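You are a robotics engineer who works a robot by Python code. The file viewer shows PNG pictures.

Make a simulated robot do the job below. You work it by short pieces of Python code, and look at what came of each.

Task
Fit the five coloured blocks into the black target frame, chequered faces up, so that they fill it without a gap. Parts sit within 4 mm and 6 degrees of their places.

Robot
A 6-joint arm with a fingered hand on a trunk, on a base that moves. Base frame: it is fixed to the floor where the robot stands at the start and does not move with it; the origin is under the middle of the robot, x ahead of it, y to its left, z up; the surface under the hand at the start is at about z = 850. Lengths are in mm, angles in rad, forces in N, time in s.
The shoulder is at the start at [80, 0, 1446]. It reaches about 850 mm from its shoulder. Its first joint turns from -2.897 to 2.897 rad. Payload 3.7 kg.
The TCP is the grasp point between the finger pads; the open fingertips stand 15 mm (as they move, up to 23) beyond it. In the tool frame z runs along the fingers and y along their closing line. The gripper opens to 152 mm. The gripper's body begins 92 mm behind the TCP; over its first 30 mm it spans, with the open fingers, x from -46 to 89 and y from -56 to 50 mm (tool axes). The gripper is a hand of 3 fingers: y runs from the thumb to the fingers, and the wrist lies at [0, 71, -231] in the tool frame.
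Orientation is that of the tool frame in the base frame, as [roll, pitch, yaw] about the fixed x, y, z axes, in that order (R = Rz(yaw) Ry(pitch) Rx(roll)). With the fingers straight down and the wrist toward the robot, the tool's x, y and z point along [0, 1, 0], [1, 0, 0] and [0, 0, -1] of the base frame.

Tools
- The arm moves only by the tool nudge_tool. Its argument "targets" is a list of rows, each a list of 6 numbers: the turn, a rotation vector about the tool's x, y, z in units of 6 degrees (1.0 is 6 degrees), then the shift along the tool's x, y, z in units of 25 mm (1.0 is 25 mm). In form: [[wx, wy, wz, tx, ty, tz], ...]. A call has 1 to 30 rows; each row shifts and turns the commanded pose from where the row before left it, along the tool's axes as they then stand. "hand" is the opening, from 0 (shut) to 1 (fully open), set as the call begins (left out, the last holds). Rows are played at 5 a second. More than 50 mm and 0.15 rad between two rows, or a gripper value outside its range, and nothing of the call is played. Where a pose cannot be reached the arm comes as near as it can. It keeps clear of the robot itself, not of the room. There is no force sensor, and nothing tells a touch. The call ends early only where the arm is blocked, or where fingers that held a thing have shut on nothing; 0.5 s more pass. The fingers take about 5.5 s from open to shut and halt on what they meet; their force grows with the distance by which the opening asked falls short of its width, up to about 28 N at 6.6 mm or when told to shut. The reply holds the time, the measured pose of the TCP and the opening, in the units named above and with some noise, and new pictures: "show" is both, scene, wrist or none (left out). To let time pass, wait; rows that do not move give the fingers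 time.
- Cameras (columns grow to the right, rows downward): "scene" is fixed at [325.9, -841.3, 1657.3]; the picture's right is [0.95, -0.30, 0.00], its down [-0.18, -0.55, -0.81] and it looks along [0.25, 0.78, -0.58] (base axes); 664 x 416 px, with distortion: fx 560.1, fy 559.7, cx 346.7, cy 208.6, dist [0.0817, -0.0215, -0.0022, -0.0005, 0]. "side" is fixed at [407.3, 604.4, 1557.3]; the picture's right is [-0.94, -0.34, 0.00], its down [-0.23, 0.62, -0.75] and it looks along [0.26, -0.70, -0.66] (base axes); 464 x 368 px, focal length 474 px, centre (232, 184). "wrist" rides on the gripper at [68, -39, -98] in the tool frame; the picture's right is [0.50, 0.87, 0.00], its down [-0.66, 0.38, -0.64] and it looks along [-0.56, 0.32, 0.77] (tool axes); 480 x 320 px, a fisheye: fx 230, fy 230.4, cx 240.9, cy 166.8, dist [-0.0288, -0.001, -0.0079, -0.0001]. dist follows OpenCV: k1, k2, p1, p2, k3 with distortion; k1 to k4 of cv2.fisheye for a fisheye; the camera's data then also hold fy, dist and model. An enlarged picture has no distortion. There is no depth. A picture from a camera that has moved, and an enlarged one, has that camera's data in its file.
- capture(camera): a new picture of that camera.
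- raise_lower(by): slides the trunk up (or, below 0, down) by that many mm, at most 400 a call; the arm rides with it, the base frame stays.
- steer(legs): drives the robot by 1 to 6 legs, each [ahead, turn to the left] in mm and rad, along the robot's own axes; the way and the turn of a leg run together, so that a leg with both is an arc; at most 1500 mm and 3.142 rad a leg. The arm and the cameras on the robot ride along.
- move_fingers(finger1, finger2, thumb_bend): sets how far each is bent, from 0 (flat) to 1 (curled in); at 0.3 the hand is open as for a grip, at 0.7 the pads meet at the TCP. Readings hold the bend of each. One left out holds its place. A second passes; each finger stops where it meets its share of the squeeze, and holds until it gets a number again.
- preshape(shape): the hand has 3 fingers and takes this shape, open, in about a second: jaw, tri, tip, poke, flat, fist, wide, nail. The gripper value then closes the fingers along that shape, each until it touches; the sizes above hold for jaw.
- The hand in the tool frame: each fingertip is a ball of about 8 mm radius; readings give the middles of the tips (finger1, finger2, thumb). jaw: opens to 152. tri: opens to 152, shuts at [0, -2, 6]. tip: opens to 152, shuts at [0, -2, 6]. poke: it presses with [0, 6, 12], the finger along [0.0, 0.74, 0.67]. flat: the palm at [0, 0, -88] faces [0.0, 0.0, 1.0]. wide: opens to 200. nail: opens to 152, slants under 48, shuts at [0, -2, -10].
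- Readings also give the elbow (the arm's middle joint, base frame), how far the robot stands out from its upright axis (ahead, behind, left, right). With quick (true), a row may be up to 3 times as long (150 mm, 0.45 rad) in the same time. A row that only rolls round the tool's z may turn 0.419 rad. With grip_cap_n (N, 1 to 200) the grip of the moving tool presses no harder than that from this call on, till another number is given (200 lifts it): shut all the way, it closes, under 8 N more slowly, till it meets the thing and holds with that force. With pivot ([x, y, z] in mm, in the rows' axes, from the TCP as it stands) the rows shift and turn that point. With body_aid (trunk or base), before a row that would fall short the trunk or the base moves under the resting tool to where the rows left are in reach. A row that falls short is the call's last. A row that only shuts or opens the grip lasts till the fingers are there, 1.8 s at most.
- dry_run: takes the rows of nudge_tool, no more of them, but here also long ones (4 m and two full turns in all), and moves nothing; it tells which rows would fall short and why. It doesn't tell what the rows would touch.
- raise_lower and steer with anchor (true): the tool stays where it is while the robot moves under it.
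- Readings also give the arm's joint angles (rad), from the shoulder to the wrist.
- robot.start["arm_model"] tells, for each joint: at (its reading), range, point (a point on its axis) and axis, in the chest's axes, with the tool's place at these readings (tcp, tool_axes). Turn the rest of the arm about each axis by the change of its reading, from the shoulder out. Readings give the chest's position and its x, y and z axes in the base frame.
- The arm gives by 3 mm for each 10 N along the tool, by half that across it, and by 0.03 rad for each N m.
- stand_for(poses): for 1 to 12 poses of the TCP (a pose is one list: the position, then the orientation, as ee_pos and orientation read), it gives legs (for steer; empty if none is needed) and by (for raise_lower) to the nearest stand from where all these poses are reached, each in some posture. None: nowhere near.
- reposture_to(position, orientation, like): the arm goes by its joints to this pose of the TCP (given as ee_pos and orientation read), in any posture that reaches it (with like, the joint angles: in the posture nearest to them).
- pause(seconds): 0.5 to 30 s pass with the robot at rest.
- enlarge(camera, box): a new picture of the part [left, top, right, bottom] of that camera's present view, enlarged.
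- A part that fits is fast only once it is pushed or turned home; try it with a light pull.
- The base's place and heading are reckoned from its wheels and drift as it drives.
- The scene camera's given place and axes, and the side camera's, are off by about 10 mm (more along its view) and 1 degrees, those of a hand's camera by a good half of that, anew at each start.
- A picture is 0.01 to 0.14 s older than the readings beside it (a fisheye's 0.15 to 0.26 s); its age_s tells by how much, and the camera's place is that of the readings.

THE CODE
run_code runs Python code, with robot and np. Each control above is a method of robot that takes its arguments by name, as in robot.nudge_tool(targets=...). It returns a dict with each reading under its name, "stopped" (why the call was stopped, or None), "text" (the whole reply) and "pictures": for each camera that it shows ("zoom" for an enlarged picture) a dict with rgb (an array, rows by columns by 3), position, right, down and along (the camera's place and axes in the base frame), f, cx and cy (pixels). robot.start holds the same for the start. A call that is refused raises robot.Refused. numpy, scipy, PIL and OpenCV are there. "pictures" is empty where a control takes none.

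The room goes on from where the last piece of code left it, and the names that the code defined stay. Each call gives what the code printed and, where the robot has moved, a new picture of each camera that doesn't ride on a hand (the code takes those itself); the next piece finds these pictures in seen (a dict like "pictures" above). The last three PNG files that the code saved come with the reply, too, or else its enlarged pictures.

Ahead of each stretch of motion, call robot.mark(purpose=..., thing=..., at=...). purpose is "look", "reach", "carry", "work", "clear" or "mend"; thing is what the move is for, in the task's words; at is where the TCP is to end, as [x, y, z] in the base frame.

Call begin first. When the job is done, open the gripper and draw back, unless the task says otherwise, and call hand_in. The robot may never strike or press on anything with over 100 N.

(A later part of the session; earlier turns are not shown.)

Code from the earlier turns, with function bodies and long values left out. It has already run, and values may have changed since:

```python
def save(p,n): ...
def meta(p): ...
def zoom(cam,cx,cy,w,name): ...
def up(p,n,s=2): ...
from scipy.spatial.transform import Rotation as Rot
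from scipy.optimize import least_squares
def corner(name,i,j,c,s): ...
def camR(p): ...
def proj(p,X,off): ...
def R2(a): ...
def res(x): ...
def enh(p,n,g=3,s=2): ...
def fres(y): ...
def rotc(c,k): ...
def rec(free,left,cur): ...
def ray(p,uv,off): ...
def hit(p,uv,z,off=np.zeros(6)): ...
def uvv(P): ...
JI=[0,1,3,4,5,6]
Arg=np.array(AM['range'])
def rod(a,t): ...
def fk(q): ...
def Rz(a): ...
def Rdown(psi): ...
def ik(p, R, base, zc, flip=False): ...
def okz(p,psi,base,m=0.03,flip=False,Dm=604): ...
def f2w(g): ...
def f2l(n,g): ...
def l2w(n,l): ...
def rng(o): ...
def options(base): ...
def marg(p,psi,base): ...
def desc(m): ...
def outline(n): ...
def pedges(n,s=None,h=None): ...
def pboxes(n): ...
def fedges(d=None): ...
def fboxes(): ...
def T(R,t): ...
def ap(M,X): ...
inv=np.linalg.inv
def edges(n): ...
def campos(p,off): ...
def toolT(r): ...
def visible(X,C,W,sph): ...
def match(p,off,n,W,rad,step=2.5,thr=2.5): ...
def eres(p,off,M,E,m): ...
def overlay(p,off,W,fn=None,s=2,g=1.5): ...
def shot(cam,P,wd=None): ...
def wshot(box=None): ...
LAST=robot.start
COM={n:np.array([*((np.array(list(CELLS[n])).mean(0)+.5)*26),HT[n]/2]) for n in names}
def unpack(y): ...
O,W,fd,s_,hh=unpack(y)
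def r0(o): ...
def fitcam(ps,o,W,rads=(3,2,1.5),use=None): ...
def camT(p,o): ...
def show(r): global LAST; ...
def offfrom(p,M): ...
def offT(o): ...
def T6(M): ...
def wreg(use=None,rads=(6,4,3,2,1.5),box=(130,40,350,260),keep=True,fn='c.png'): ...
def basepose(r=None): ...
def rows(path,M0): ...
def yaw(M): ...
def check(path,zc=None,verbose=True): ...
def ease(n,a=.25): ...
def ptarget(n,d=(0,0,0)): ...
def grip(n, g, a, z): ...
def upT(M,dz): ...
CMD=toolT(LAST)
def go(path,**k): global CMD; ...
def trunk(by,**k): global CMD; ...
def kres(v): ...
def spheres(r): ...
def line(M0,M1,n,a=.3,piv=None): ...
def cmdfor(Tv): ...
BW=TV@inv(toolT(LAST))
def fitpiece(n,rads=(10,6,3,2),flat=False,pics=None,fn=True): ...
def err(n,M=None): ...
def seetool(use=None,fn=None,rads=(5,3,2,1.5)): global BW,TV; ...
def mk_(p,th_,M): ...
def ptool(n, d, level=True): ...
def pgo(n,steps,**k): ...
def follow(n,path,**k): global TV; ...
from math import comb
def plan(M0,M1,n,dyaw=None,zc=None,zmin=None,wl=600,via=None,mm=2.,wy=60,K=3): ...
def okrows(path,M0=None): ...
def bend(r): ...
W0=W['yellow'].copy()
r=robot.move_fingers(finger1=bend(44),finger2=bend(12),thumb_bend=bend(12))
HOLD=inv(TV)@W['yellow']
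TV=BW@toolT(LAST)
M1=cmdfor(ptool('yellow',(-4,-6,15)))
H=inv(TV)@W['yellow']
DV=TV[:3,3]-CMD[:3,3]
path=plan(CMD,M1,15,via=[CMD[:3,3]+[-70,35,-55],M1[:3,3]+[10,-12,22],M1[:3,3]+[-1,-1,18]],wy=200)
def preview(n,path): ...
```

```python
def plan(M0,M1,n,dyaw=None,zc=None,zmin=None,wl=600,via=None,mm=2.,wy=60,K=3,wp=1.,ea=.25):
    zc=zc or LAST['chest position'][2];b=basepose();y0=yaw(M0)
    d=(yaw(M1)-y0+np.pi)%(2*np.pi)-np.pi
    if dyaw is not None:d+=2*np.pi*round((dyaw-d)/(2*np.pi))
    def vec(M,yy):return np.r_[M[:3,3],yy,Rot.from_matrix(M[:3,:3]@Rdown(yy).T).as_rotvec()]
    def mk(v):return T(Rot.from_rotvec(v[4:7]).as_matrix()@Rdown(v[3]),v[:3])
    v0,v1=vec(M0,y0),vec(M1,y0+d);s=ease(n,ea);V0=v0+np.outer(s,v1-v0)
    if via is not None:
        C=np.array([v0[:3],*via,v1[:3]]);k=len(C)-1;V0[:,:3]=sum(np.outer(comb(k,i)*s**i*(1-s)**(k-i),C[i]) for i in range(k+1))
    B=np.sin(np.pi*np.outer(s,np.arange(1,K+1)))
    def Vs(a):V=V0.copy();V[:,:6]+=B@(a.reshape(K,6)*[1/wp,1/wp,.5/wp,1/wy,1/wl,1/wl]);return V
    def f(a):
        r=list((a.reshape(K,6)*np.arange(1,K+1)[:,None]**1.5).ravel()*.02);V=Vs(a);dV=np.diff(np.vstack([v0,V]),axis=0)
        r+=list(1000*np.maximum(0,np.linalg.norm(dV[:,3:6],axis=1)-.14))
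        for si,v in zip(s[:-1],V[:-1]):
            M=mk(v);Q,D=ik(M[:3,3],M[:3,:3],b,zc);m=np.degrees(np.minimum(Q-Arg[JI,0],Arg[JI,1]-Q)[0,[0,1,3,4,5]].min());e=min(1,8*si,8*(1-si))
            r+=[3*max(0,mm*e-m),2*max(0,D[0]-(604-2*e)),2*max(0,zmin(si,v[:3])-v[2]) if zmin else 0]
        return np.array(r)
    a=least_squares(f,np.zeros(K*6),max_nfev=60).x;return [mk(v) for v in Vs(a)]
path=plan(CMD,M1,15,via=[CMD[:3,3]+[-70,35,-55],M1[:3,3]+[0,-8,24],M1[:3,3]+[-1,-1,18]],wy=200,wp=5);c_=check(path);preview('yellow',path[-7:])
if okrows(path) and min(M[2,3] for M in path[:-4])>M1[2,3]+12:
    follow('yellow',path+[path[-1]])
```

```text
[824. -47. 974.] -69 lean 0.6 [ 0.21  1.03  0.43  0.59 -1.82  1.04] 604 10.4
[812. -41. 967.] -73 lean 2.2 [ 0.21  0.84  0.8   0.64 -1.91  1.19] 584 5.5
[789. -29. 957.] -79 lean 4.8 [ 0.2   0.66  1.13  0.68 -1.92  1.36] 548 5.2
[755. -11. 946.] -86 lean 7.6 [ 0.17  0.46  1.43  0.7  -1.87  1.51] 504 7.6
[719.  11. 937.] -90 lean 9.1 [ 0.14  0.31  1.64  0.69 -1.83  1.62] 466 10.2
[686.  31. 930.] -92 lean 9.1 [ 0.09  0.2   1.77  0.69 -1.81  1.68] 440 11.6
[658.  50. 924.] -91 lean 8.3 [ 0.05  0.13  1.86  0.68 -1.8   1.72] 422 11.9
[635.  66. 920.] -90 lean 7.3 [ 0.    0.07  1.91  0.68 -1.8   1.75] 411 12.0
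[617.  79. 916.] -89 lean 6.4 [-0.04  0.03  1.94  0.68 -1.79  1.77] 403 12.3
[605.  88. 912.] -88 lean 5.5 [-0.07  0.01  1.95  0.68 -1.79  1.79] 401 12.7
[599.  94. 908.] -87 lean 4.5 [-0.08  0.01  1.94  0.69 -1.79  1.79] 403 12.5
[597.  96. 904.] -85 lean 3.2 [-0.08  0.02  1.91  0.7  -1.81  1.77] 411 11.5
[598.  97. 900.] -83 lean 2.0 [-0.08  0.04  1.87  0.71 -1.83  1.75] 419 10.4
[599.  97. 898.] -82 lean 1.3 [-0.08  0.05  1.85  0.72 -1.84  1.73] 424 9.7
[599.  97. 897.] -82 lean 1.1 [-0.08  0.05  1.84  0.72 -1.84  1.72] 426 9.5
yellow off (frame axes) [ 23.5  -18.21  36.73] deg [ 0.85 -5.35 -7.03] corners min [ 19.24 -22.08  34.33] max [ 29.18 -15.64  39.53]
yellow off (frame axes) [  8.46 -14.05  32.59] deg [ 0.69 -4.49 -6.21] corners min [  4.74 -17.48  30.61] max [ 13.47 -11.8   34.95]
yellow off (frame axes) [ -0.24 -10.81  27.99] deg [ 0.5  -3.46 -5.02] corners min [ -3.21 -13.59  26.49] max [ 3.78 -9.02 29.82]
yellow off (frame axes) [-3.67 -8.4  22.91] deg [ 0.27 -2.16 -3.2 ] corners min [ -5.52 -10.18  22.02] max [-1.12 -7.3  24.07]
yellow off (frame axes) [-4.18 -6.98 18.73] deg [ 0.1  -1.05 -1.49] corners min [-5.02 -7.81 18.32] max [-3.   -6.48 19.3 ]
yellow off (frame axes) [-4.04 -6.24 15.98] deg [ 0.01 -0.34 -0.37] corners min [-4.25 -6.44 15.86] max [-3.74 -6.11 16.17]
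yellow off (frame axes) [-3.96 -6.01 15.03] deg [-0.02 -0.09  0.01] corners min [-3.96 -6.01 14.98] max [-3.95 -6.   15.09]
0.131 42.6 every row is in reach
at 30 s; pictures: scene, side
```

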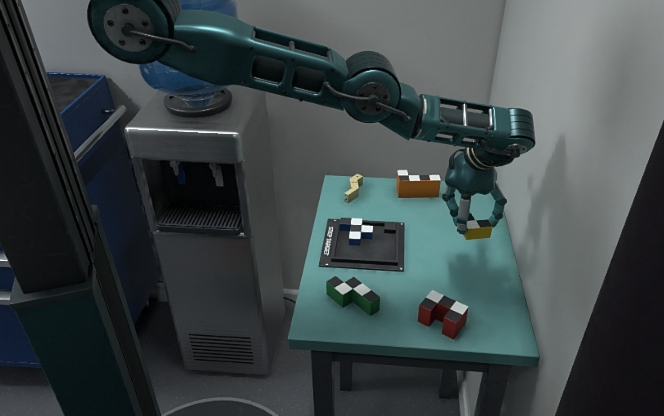

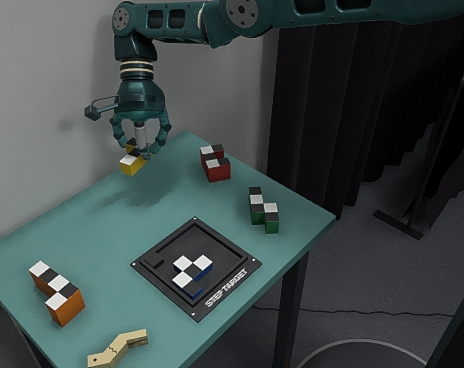

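```python
def plan(M0,M1,n,dyaw=None,zc=None,zmin=None,wl=600,via=None,mm=2.,wy=60,K=3,wp=1.,ea=.25,base=None):
    zc=zc or LAST['chest position'][2];b=base or basepose();y0=yaw(M0)
    d=(yaw(M1)-y0+np.pi)%(2*np.pi)-np.pi
    if dyaw is not None:d+=2*np.pi*round((dyaw-d)/(2*np.pi))
    def vec(M,yy):return np.r_[M[:3,3],yy,Rot.from_matrix(M[:3,:3]@Rdown(yy).T).as_rotvec()]
    def mk(v):return T(Rot.from_rotvec(v[4:7]).as_matrix()@Rdown(v[3]),v[:3])
    v0,v1=vec(M0,y0),vec(M1,y0+d);s=ease(n,ea);V0=v0+np.outer(s,v1-v0)
    if via is not None:
        C=np.array([v0[:3],*via,v1[:3]]);k=len(C)-1;V0[:,:3]=sum(np.outer(comb(k,i)*s**i*(1-s)**(k-i),C[i]) for i in range(k+1))
    B=np.sin(np.pi*np.outer(s,np.arange(1,K+1)))
    def Vs(a):V=V0.copy();V[:,:6]+=B@(a.reshape(K,6)*[1/wp,1/wp,.5/wp,1/wy,1/wl,1/wl]);return V
    def f(a):
        r=list((a.reshape(K,6)*np.arange(1,K+1)[:,None]**1.5).ravel()*.02);V=Vs(a);dV=np.diff(np.vstack([v0,V]),axis=0)
        r+=list(1000*np.maximum(0,np.linalg.norm(dV[:,3:6],axis=1)-.14))
        for si,v in zip(s[:-1],V[:-1]):
            M=mk(v);Q,D=ik(M[:3,3],M[:3,:3],b,zc);m=np.degrees(np.minimum(Q-Arg[JI,0],Arg[JI,1]-Q)[0,[0,1,3,4,5]].min());e=min(1,8*si,8*(1-si))
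            r+=[3*max(0,mm*e-m),2*max(0,D[0]-(612-8*e)),2*max(0,zmin(si,v[:3])-v[2]) if zmin else 0]
        return np.array(r)
    a=least_squares(f,np.zeros(K*6),max_nfev=60).x;return [mk(v) for v in Vs(a)]
path=plan(CMD,M1,15,via=[CMD[:3,3]+[-70,35,-50],M1[:3,3]+[0,-14,26],M1[:3,3]+[-2,-2,20]],wy=200,wp=4);c_=check(path);preview('yellow',path[-7:])
if okrows(path) and min(M[2,3] for M in path[:-4])>M1[2,3]+10:
    follow('yellow',path+[path[-1]])
```

```text
[825. -47. 974.] -68 lean 0.1 [ 0.21  1.11  0.24  0.57 -1.75  0.97] 608 14.8
[814. -42. 968.] -70 lean 0.2 [ 0.21  0.93  0.61  0.61 -1.89  1.11] 597 6.9
[794. -30. 958.] -73 lean 0.4 [ 0.2   0.78  0.88  0.66 -1.94  1.24] 576 3.7
[763. -12. 947.] -77 lean 0.7 [ 0.18  0.62  1.15  0.7  -1.97  1.39] 545 2.1
[729.   8. 938.] -80 lean 0.9 [ 0.15  0.48  1.38  0.73 -1.97  1.51] 513 2.0
[697.  28. 931.] -82 lean 1.1 [ 0.11  0.36  1.55  0.74 -1.96  1.6 ] 483 2.6
[667.  47. 926.] -84 lean 1.1 [ 0.07  0.26  1.68  0.75 -1.95  1.67] 459 3.5
[643.  63. 921.] -84 lean 1.2 [ 0.03  0.18  1.77  0.75 -1.93  1.71] 440 4.7
[623.  76. 917.] -84 lean 1.2 [-0.01  0.12  1.83  0.74 -1.9   1.74] 428 5.9
[610.  86. 913.] -84 lean 1.2 [-0.04  0.09  1.86  0.74 -1.89  1.76] 421 7.0
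[603.  92. 909.] -83 lean 1.2 [-0.06  0.06  1.87  0.73 -1.87  1.76] 418 7.9
[599.  95. 904.] -82 lean 1.1 [-0.07  0.06  1.87  0.73 -1.86  1.75] 420 8.6
[599.  97. 900.] -82 lean 1.1 [-0.07  0.05  1.85  0.73 -1.85  1.74] 423 9.1
[599.  97. 898.] -82 lean 1.1 [-0.08  0.05  1.84  0.72 -1.84  1.73] 425 9.4
[599.  97. 897.] -82 lean 1.1 [-0.08  0.05  1.84  0.72 -1.84  1.72] 426 9.5
yellow off (frame axes) [ 27.38 -16.72  35.72] deg [ 0.07 -0.2  -2.31] corners min [ 26.06 -18.01  35.61] max [ 29.2  -15.93  35.82]
yellow off (frame axes) [ 11.43 -12.76  31.73] deg [ 0.06 -0.19 -1.98] corners min [ 10.31 -13.86  31.64] max [ 13.   -12.09  31.83]
yellow off (frame axes) [ 1.71 -9.67 27.33] deg [ 0.04 -0.17 -1.47] corners min [  0.89 -10.48  27.26] max [ 2.87 -9.17 27.42]
yellow off (frame axes) [-2.66 -7.59 22.54] deg [ 0.01 -0.14 -0.86] corners min [-3.15 -8.07 22.49] max [-1.98 -7.3  22.62]
yellow off (frame axes) [-3.77 -6.56 18.58] deg [-0.   -0.11 -0.39] corners min [-3.99 -6.78 18.54] max [-3.47 -6.44 18.65]
yellow off (frame axes) [-3.95 -6.13 15.95] deg [-0.02 -0.1  -0.09] corners min [-4.   -6.18 15.9 ] max [-3.87 -6.1  16.01]
yellow off (frame axes) [-3.96 -6.01 15.03] deg [-0.02 -0.09  0.01] corners min [-3.96 -6.01 14.98] max [-3.95 -6.   15.09]
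0.069 40.8 every row is in reach
{'stopped': None, 'time_s': 33.1, 'ee_pos': [595.6, 97.6, 897.2], 'orientation': [3.134, -0.016, 0.141], 'grip_width': 49.4, 'bend': [0.44, 0.67, 0.67], 'fingertips': [[48.6, 28.7, 6.6], [-11.1, 6.0, 5.9], [-0.8, -12.7, 5.0]], 'joint angles': [-0.079, 0.051, 0.0, 1.854, 0.726, -1.848, 1.738], 'robot x, y, heading': [215.4, 0.0, 0.011], 'chest position': [213.4, 1.9, 1416.5]}
  meas-cmd [-3.3   0.59  0.52] [-0.14  0.11 -0.32]
yellow fit [280, 174] med 0.24 in 0.86
yellow off (frame axes) [-2.62 -4.02 15.5 ] deg [0.37 0.29 0.05] corners min [-2.66 -4.04 15.13] max [-2.6  -3.99 15.88]
tool fit (1018, 0.253) vis-read [-0.66  1.65 -0.59] [-0.01  0.24 -0.1 ] vis-cmd [-3.96  2.24 -0.07] [-0.15  0.35 -0.42]
slip [ 0.25  0.13 -0.14  0.29  0.12  0.16]
at 33 s; pictures: scene, side, a.png, b.png, c.png
```

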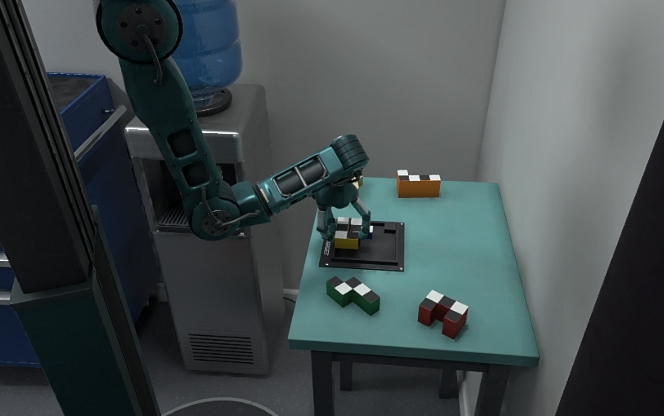

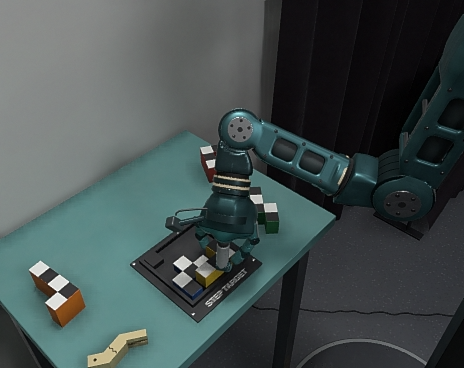

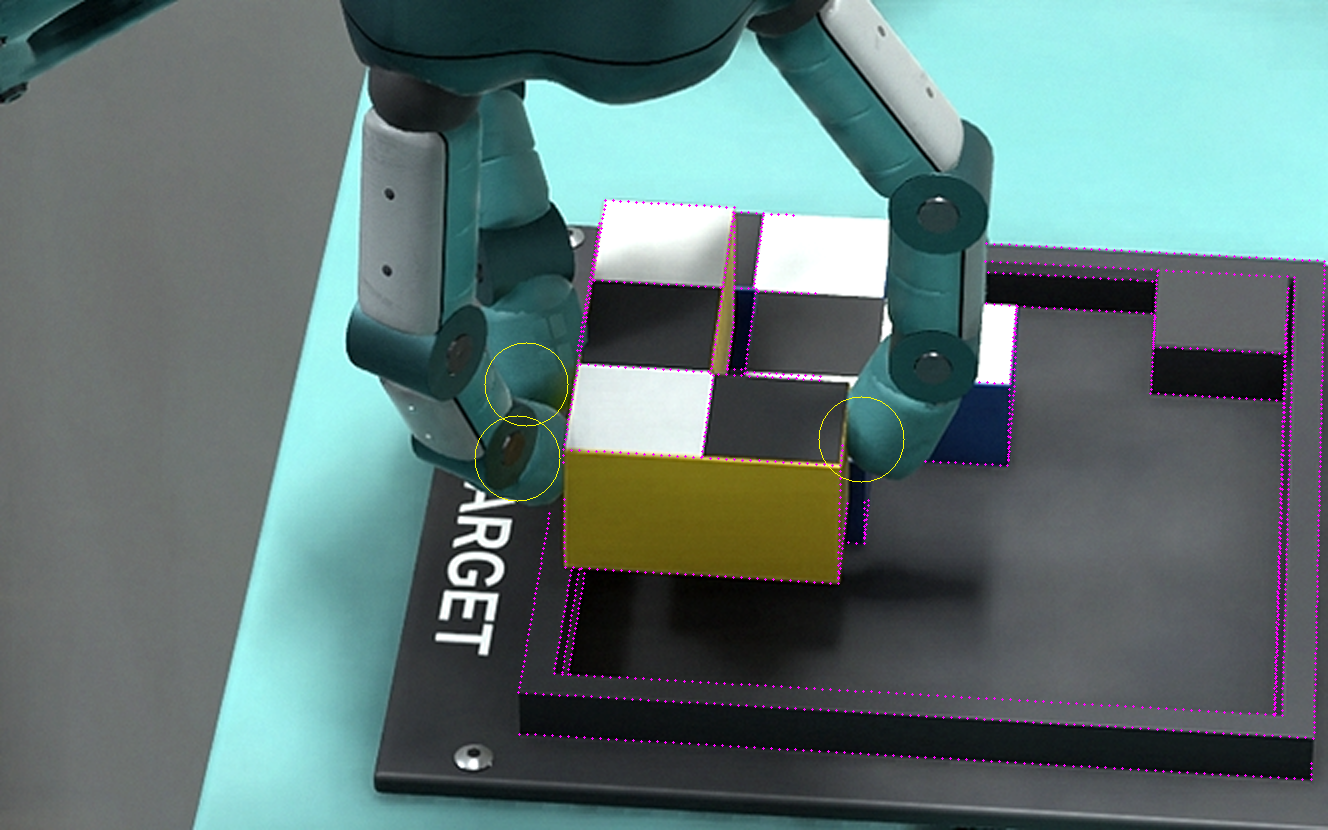

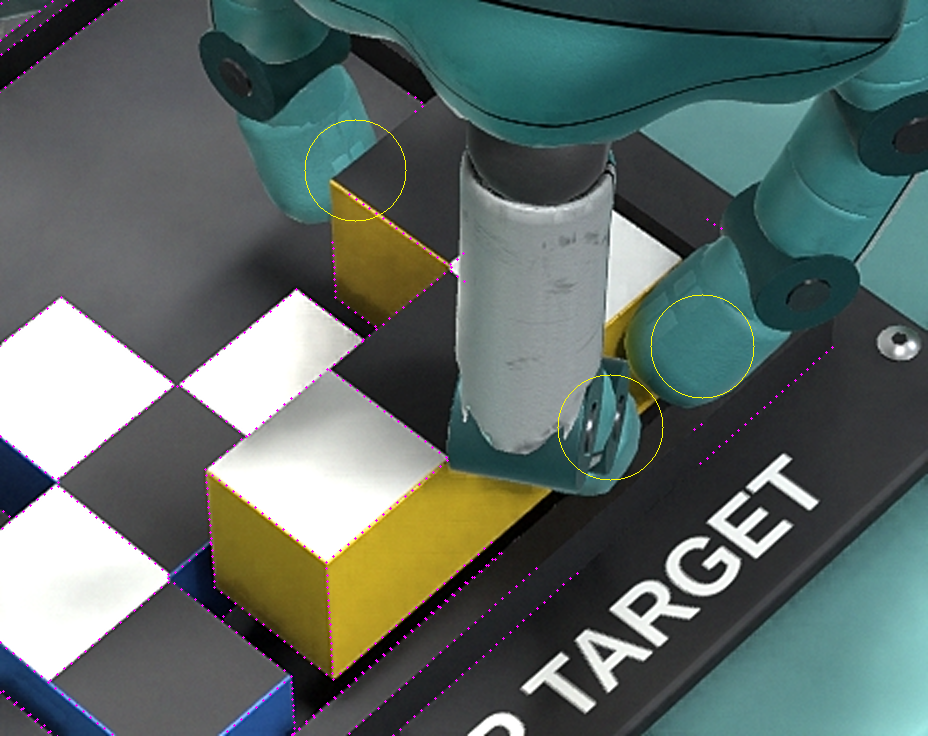

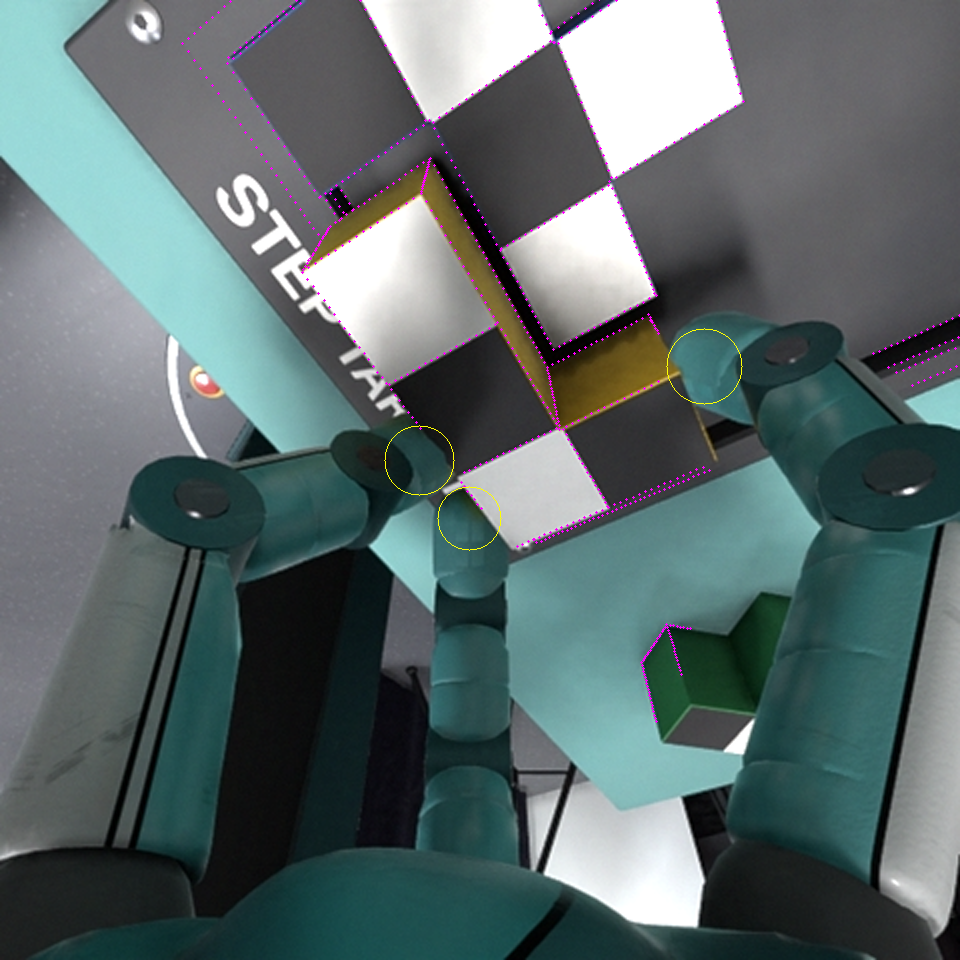

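```python
pgo('yellow',[((0,-1.5,12.5),2),((0,-1.3,3),3)]);
```

```text
margin 9.7 D 436.2
{'stopped': None, 'time_s': 34.6, 'ee_pos': [601.3, 99.2, 886.2], 'orientation': [3.133, -0.023, 0.141], 'grip_width': 49.4, 'bend': [0.44, 0.67, 0.67], 'fingertips': [[48.6, 28.7, 6.6], [-11.1, 6.0, 5.9], [-0.8, -12.7, 5.0]], 'joint angles': [-0.087, 0.049, 0.0, 1.808, 0.712, -1.801, 1.707], 'robot x, y, heading': [215.4, 0.0, 0.011], 'chest position': [213.4, 1.9, 1416.5]}
  meas-cmd [-1.01  0.46  2.03] [ 0.31 -0.17 -0.27]
yellow fit [249, 108] med 0.23 in 0.84
yellow off (frame axes) [-0.32 -0.76  2.66] deg [ 0.47 -0.48  0.05] corners min [-0.36 -0.78  2.23] max [-0.29 -0.73  3.08]
tool fit (1064, 0.227) vis-read [-3.26  2.18 -2.86] [-0.1   0.08 -0.12] vis-cmd [-4.27  2.64 -0.82] [ 0.21 -0.09 -0.39]
slip [ 0.01  0.03  0.15 -0.03 -0.22  0.02]
at 35 s; pictures: scene, side, a.png, b.png, c.png
```

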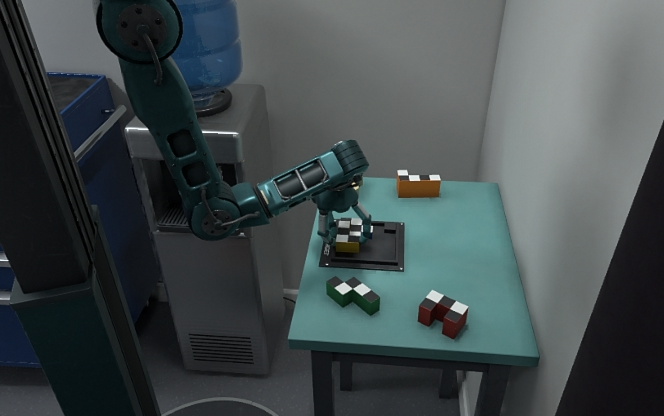

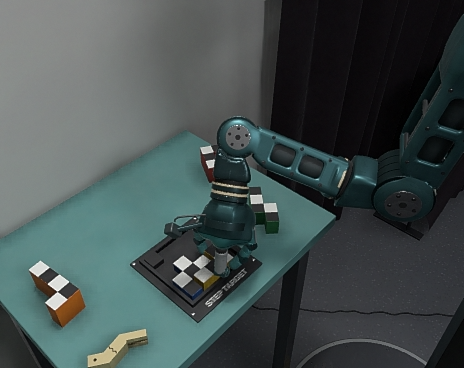

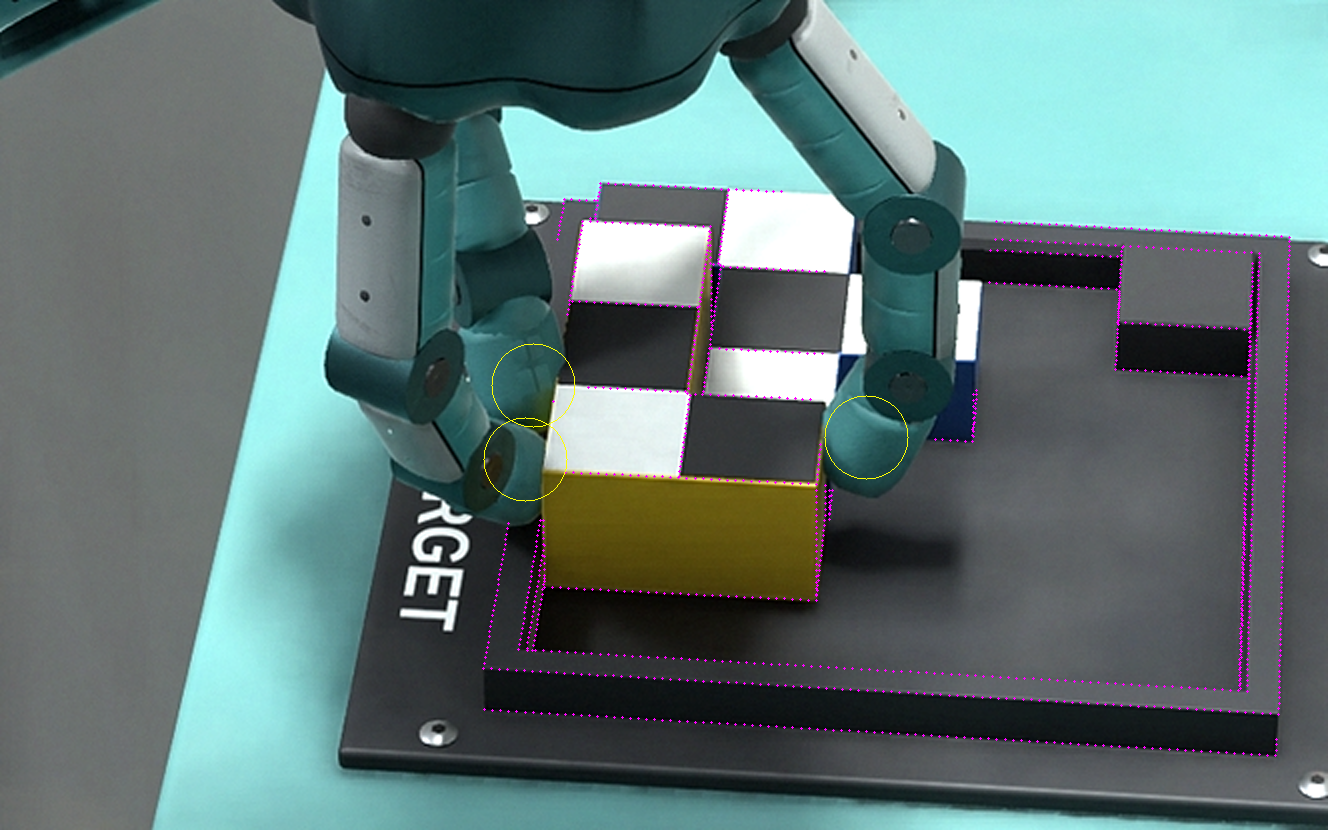

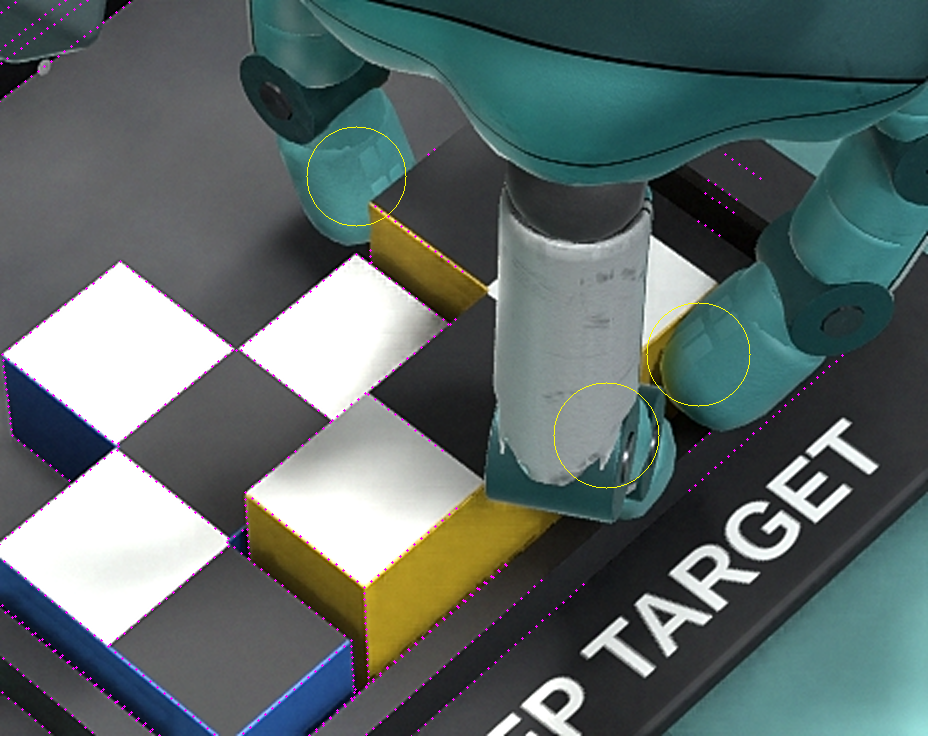

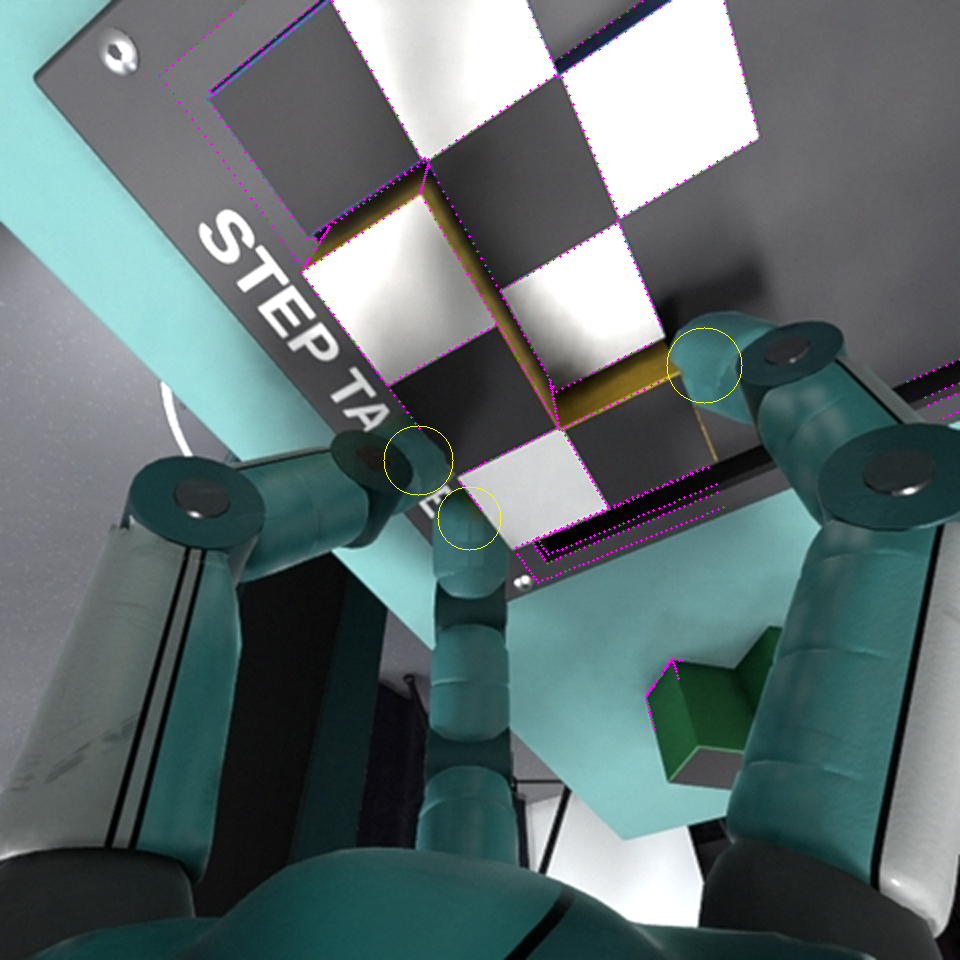

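```python
def offs(n):
    Fi=inv(W['frame']);return ap(Fi@W[n],COM[n]*[1,1,0])-ap(Fi@ptarget(n),COM[n]*[1,1,0])
pgo('yellow',[((-.1,.4,1.2),1),((-.1,.4,0.1),1)])
d=offs('yellow')
if abs(d[0])<.9 and -.3<d[1]<1.5 and d[2]<.7:
    mk_('clear','yellow block',upT(TV,50))
    show(robot.move_fingers(finger1=bend(64),finger2=bend(23),thumb_bend=bend(23)));fitpiece('yellow',(4,3,2));err('yellow');seetool(fn='c.png');print(ap(inv(W['frame'])@TV,LAST['fingertips']))
```

```text
margin 11.6 D 440.2
{'stopped': None, 'time_s': 35.3, 'ee_pos': [600.4, 101.2, 883.4], 'orientation': [3.131, -0.011, 0.14], 'grip_width': 49.4, 'bend': [0.44, 0.67, 0.67], 'fingertips': [[48.6, 28.7, 6.6], [-11.1, 6.0, 5.9], [-0.8, -12.7, 5.0]], 'joint angles': [-0.093, 0.061, 0.0, 1.789, 0.707, -1.803, 1.712], 'robot x, y, heading': [215.4, 0.0, 0.011], 'chest position': [213.7, 2.0, 1416.5]}
  meas-cmd [-2.84  1.33  1.52] [ 0.35 -0.14 -0.28]
yellow fit [268, 106] med 0.25 in 0.83
yellow off (frame axes) [0.77 0.36 1.18] deg [-0.15  0.09  0.05] corners min [0.73 0.35 1.05] max [0.8  0.39 1.29]
tool fit (1060, 0.249) vis-read [-0.75  1.05 -0.79] [-0.25  0.07 -0.04] vis-cmd [-3.6   2.38  0.74] [ 0.09 -0.06 -0.32]
slip [ 0.14 -0.02 -0.41 -0.04  0.11 -0.02]
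at 35 s; pictures: scene, side, a.png, b.png, c.png
```

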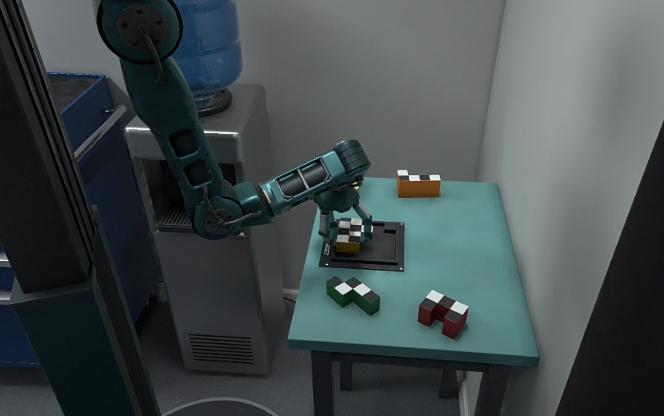

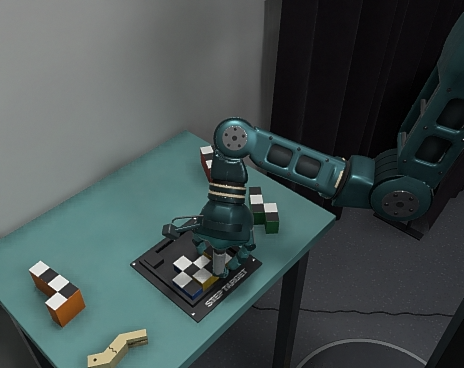

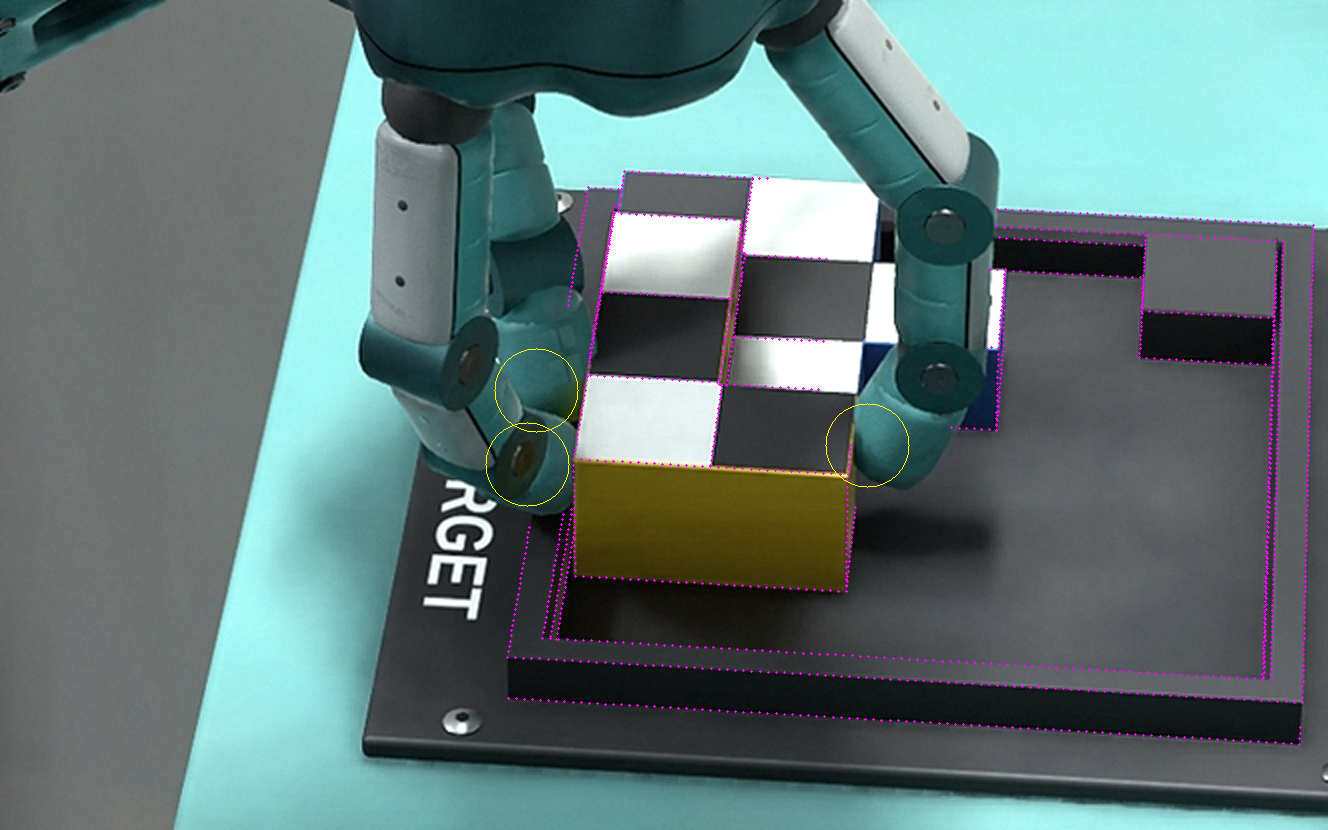

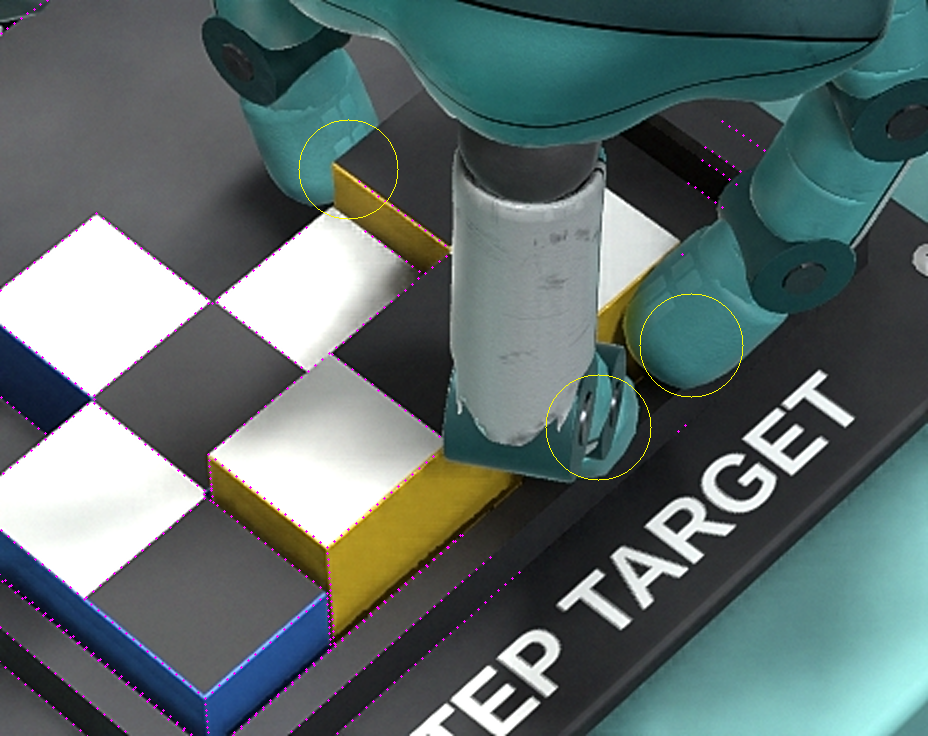

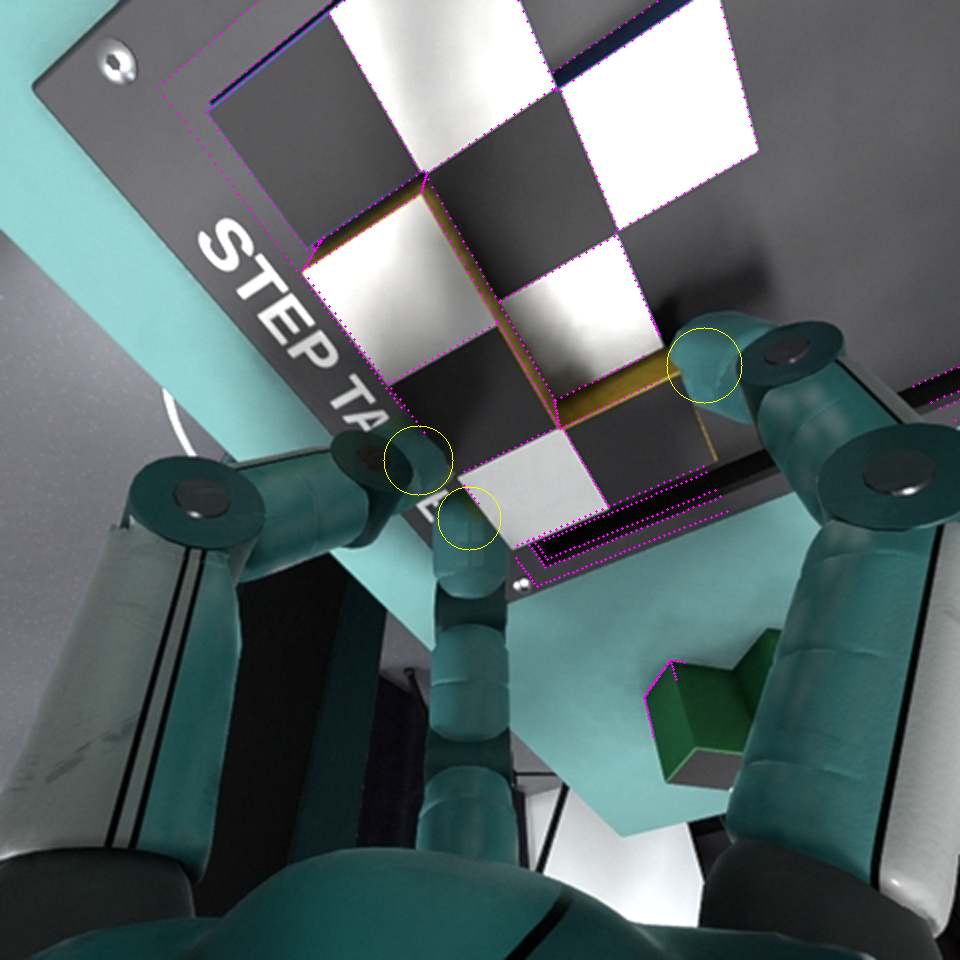

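```python
def shift(d,M=None):
    M=(CMD if M is None else M).copy();M[:3,3]+=W['frame'][:3,:3]@np.array(d,float);return M
M=shift((-.6,.1,-1.2));follow('yellow',[M,M])
d=offs('yellow')
if abs(d[0])<1.1 and -.3<d[1]<1.5 and d[2]<.8:
    mk_('clear','yellow block',upT(TV,50))
    show(robot.move_fingers(finger1=bend(64),finger2=bend(23),thumb_bend=bend(23)));fitpiece('yellow',(4,3,2));err('yellow');seetool(fn='c.png');print(ap(inv(W['frame'])@TV,LAST['fingertips']))
```

```text
{'stopped': None, 'time_s': 35.8, 'ee_pos': [600.7, 100.5, 882.2], 'orientation': [3.131, -0.011, 0.14], 'grip_width': 49.3, 'bend': [0.44, 0.67, 0.67], 'fingertips': [[48.6, 28.7, 6.6], [-11.1, 6.0, 5.9], [-0.8, -12.7, 5.0]], 'joint angles': [-0.093, 0.059, 0.0, 1.785, 0.707, -1.799, 1.71], 'robot x, y, heading': [215.4, 0.0, 0.011], 'chest position': [213.5, 2.0, 1416.6]}
  meas-cmd [-2.03  0.31  1.52] [ 0.35 -0.14 -0.28]
yellow fit [248, 98] med 0.24 in 0.86
yellow off (frame axes) [0.46 0.2  0.11] deg [-0.04 -0.36  0.02] corners min [ 0.45  0.19 -0.04] max [0.47 0.21 0.33]
tool fit (1038, 0.257) vis-read [-1.49  1.69 -0.6 ] [-0.23  0.09 -0.06] vis-cmd [-3.52  2.    0.92] [ 0.12 -0.05 -0.34]
slip [ 0.08  0.06 -0.26  0.09 -0.47 -0.01]
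{'stopped': None, 'time_s': 36.7, 'ee_pos': [600.5, 100.5, 882.0], 'orientation': [3.131, -0.011, 0.14], 'grip_width': 65.6, 'bend': [0.39, 0.63, 0.62], 'fingertips': [[57.9, 33.1, 5.9], [-19.6, 11.5, 6.8], [0.2, -23.1, 5.6]], 'joint angles': [-0.093, 0.059, 0.0, 1.785, 0.707, -1.799, 1.709], 'robot x, y, heading': [215.4, 0.0, 0.011], 'chest position': [213.3, 1.9, 1416.5]}
yellow fit [294, 115] med 0.28 in 0.86
yellow off (frame axes) [1.18 0.11 0.07] deg [ 0.   -0.5   0.24] corners min [ 0.99  0.03 -0.1 ] max [1.32 0.24 0.35]
tool fit (1073, 0.233) vis-read [-1.42  1.61 -1.47] [-0.21  0.06 -0.03] vis-cmd [-3.65  1.92 -0.14] [ 0.13 -0.08 -0.31]
[[ 67.11  46.95  21.54]
 [-10.57  26.09  19.6 ]
 [-11.15  65.96  20.5 ]]
at 37 s; pictures: scene, side, a.png, b.png, c.png
```

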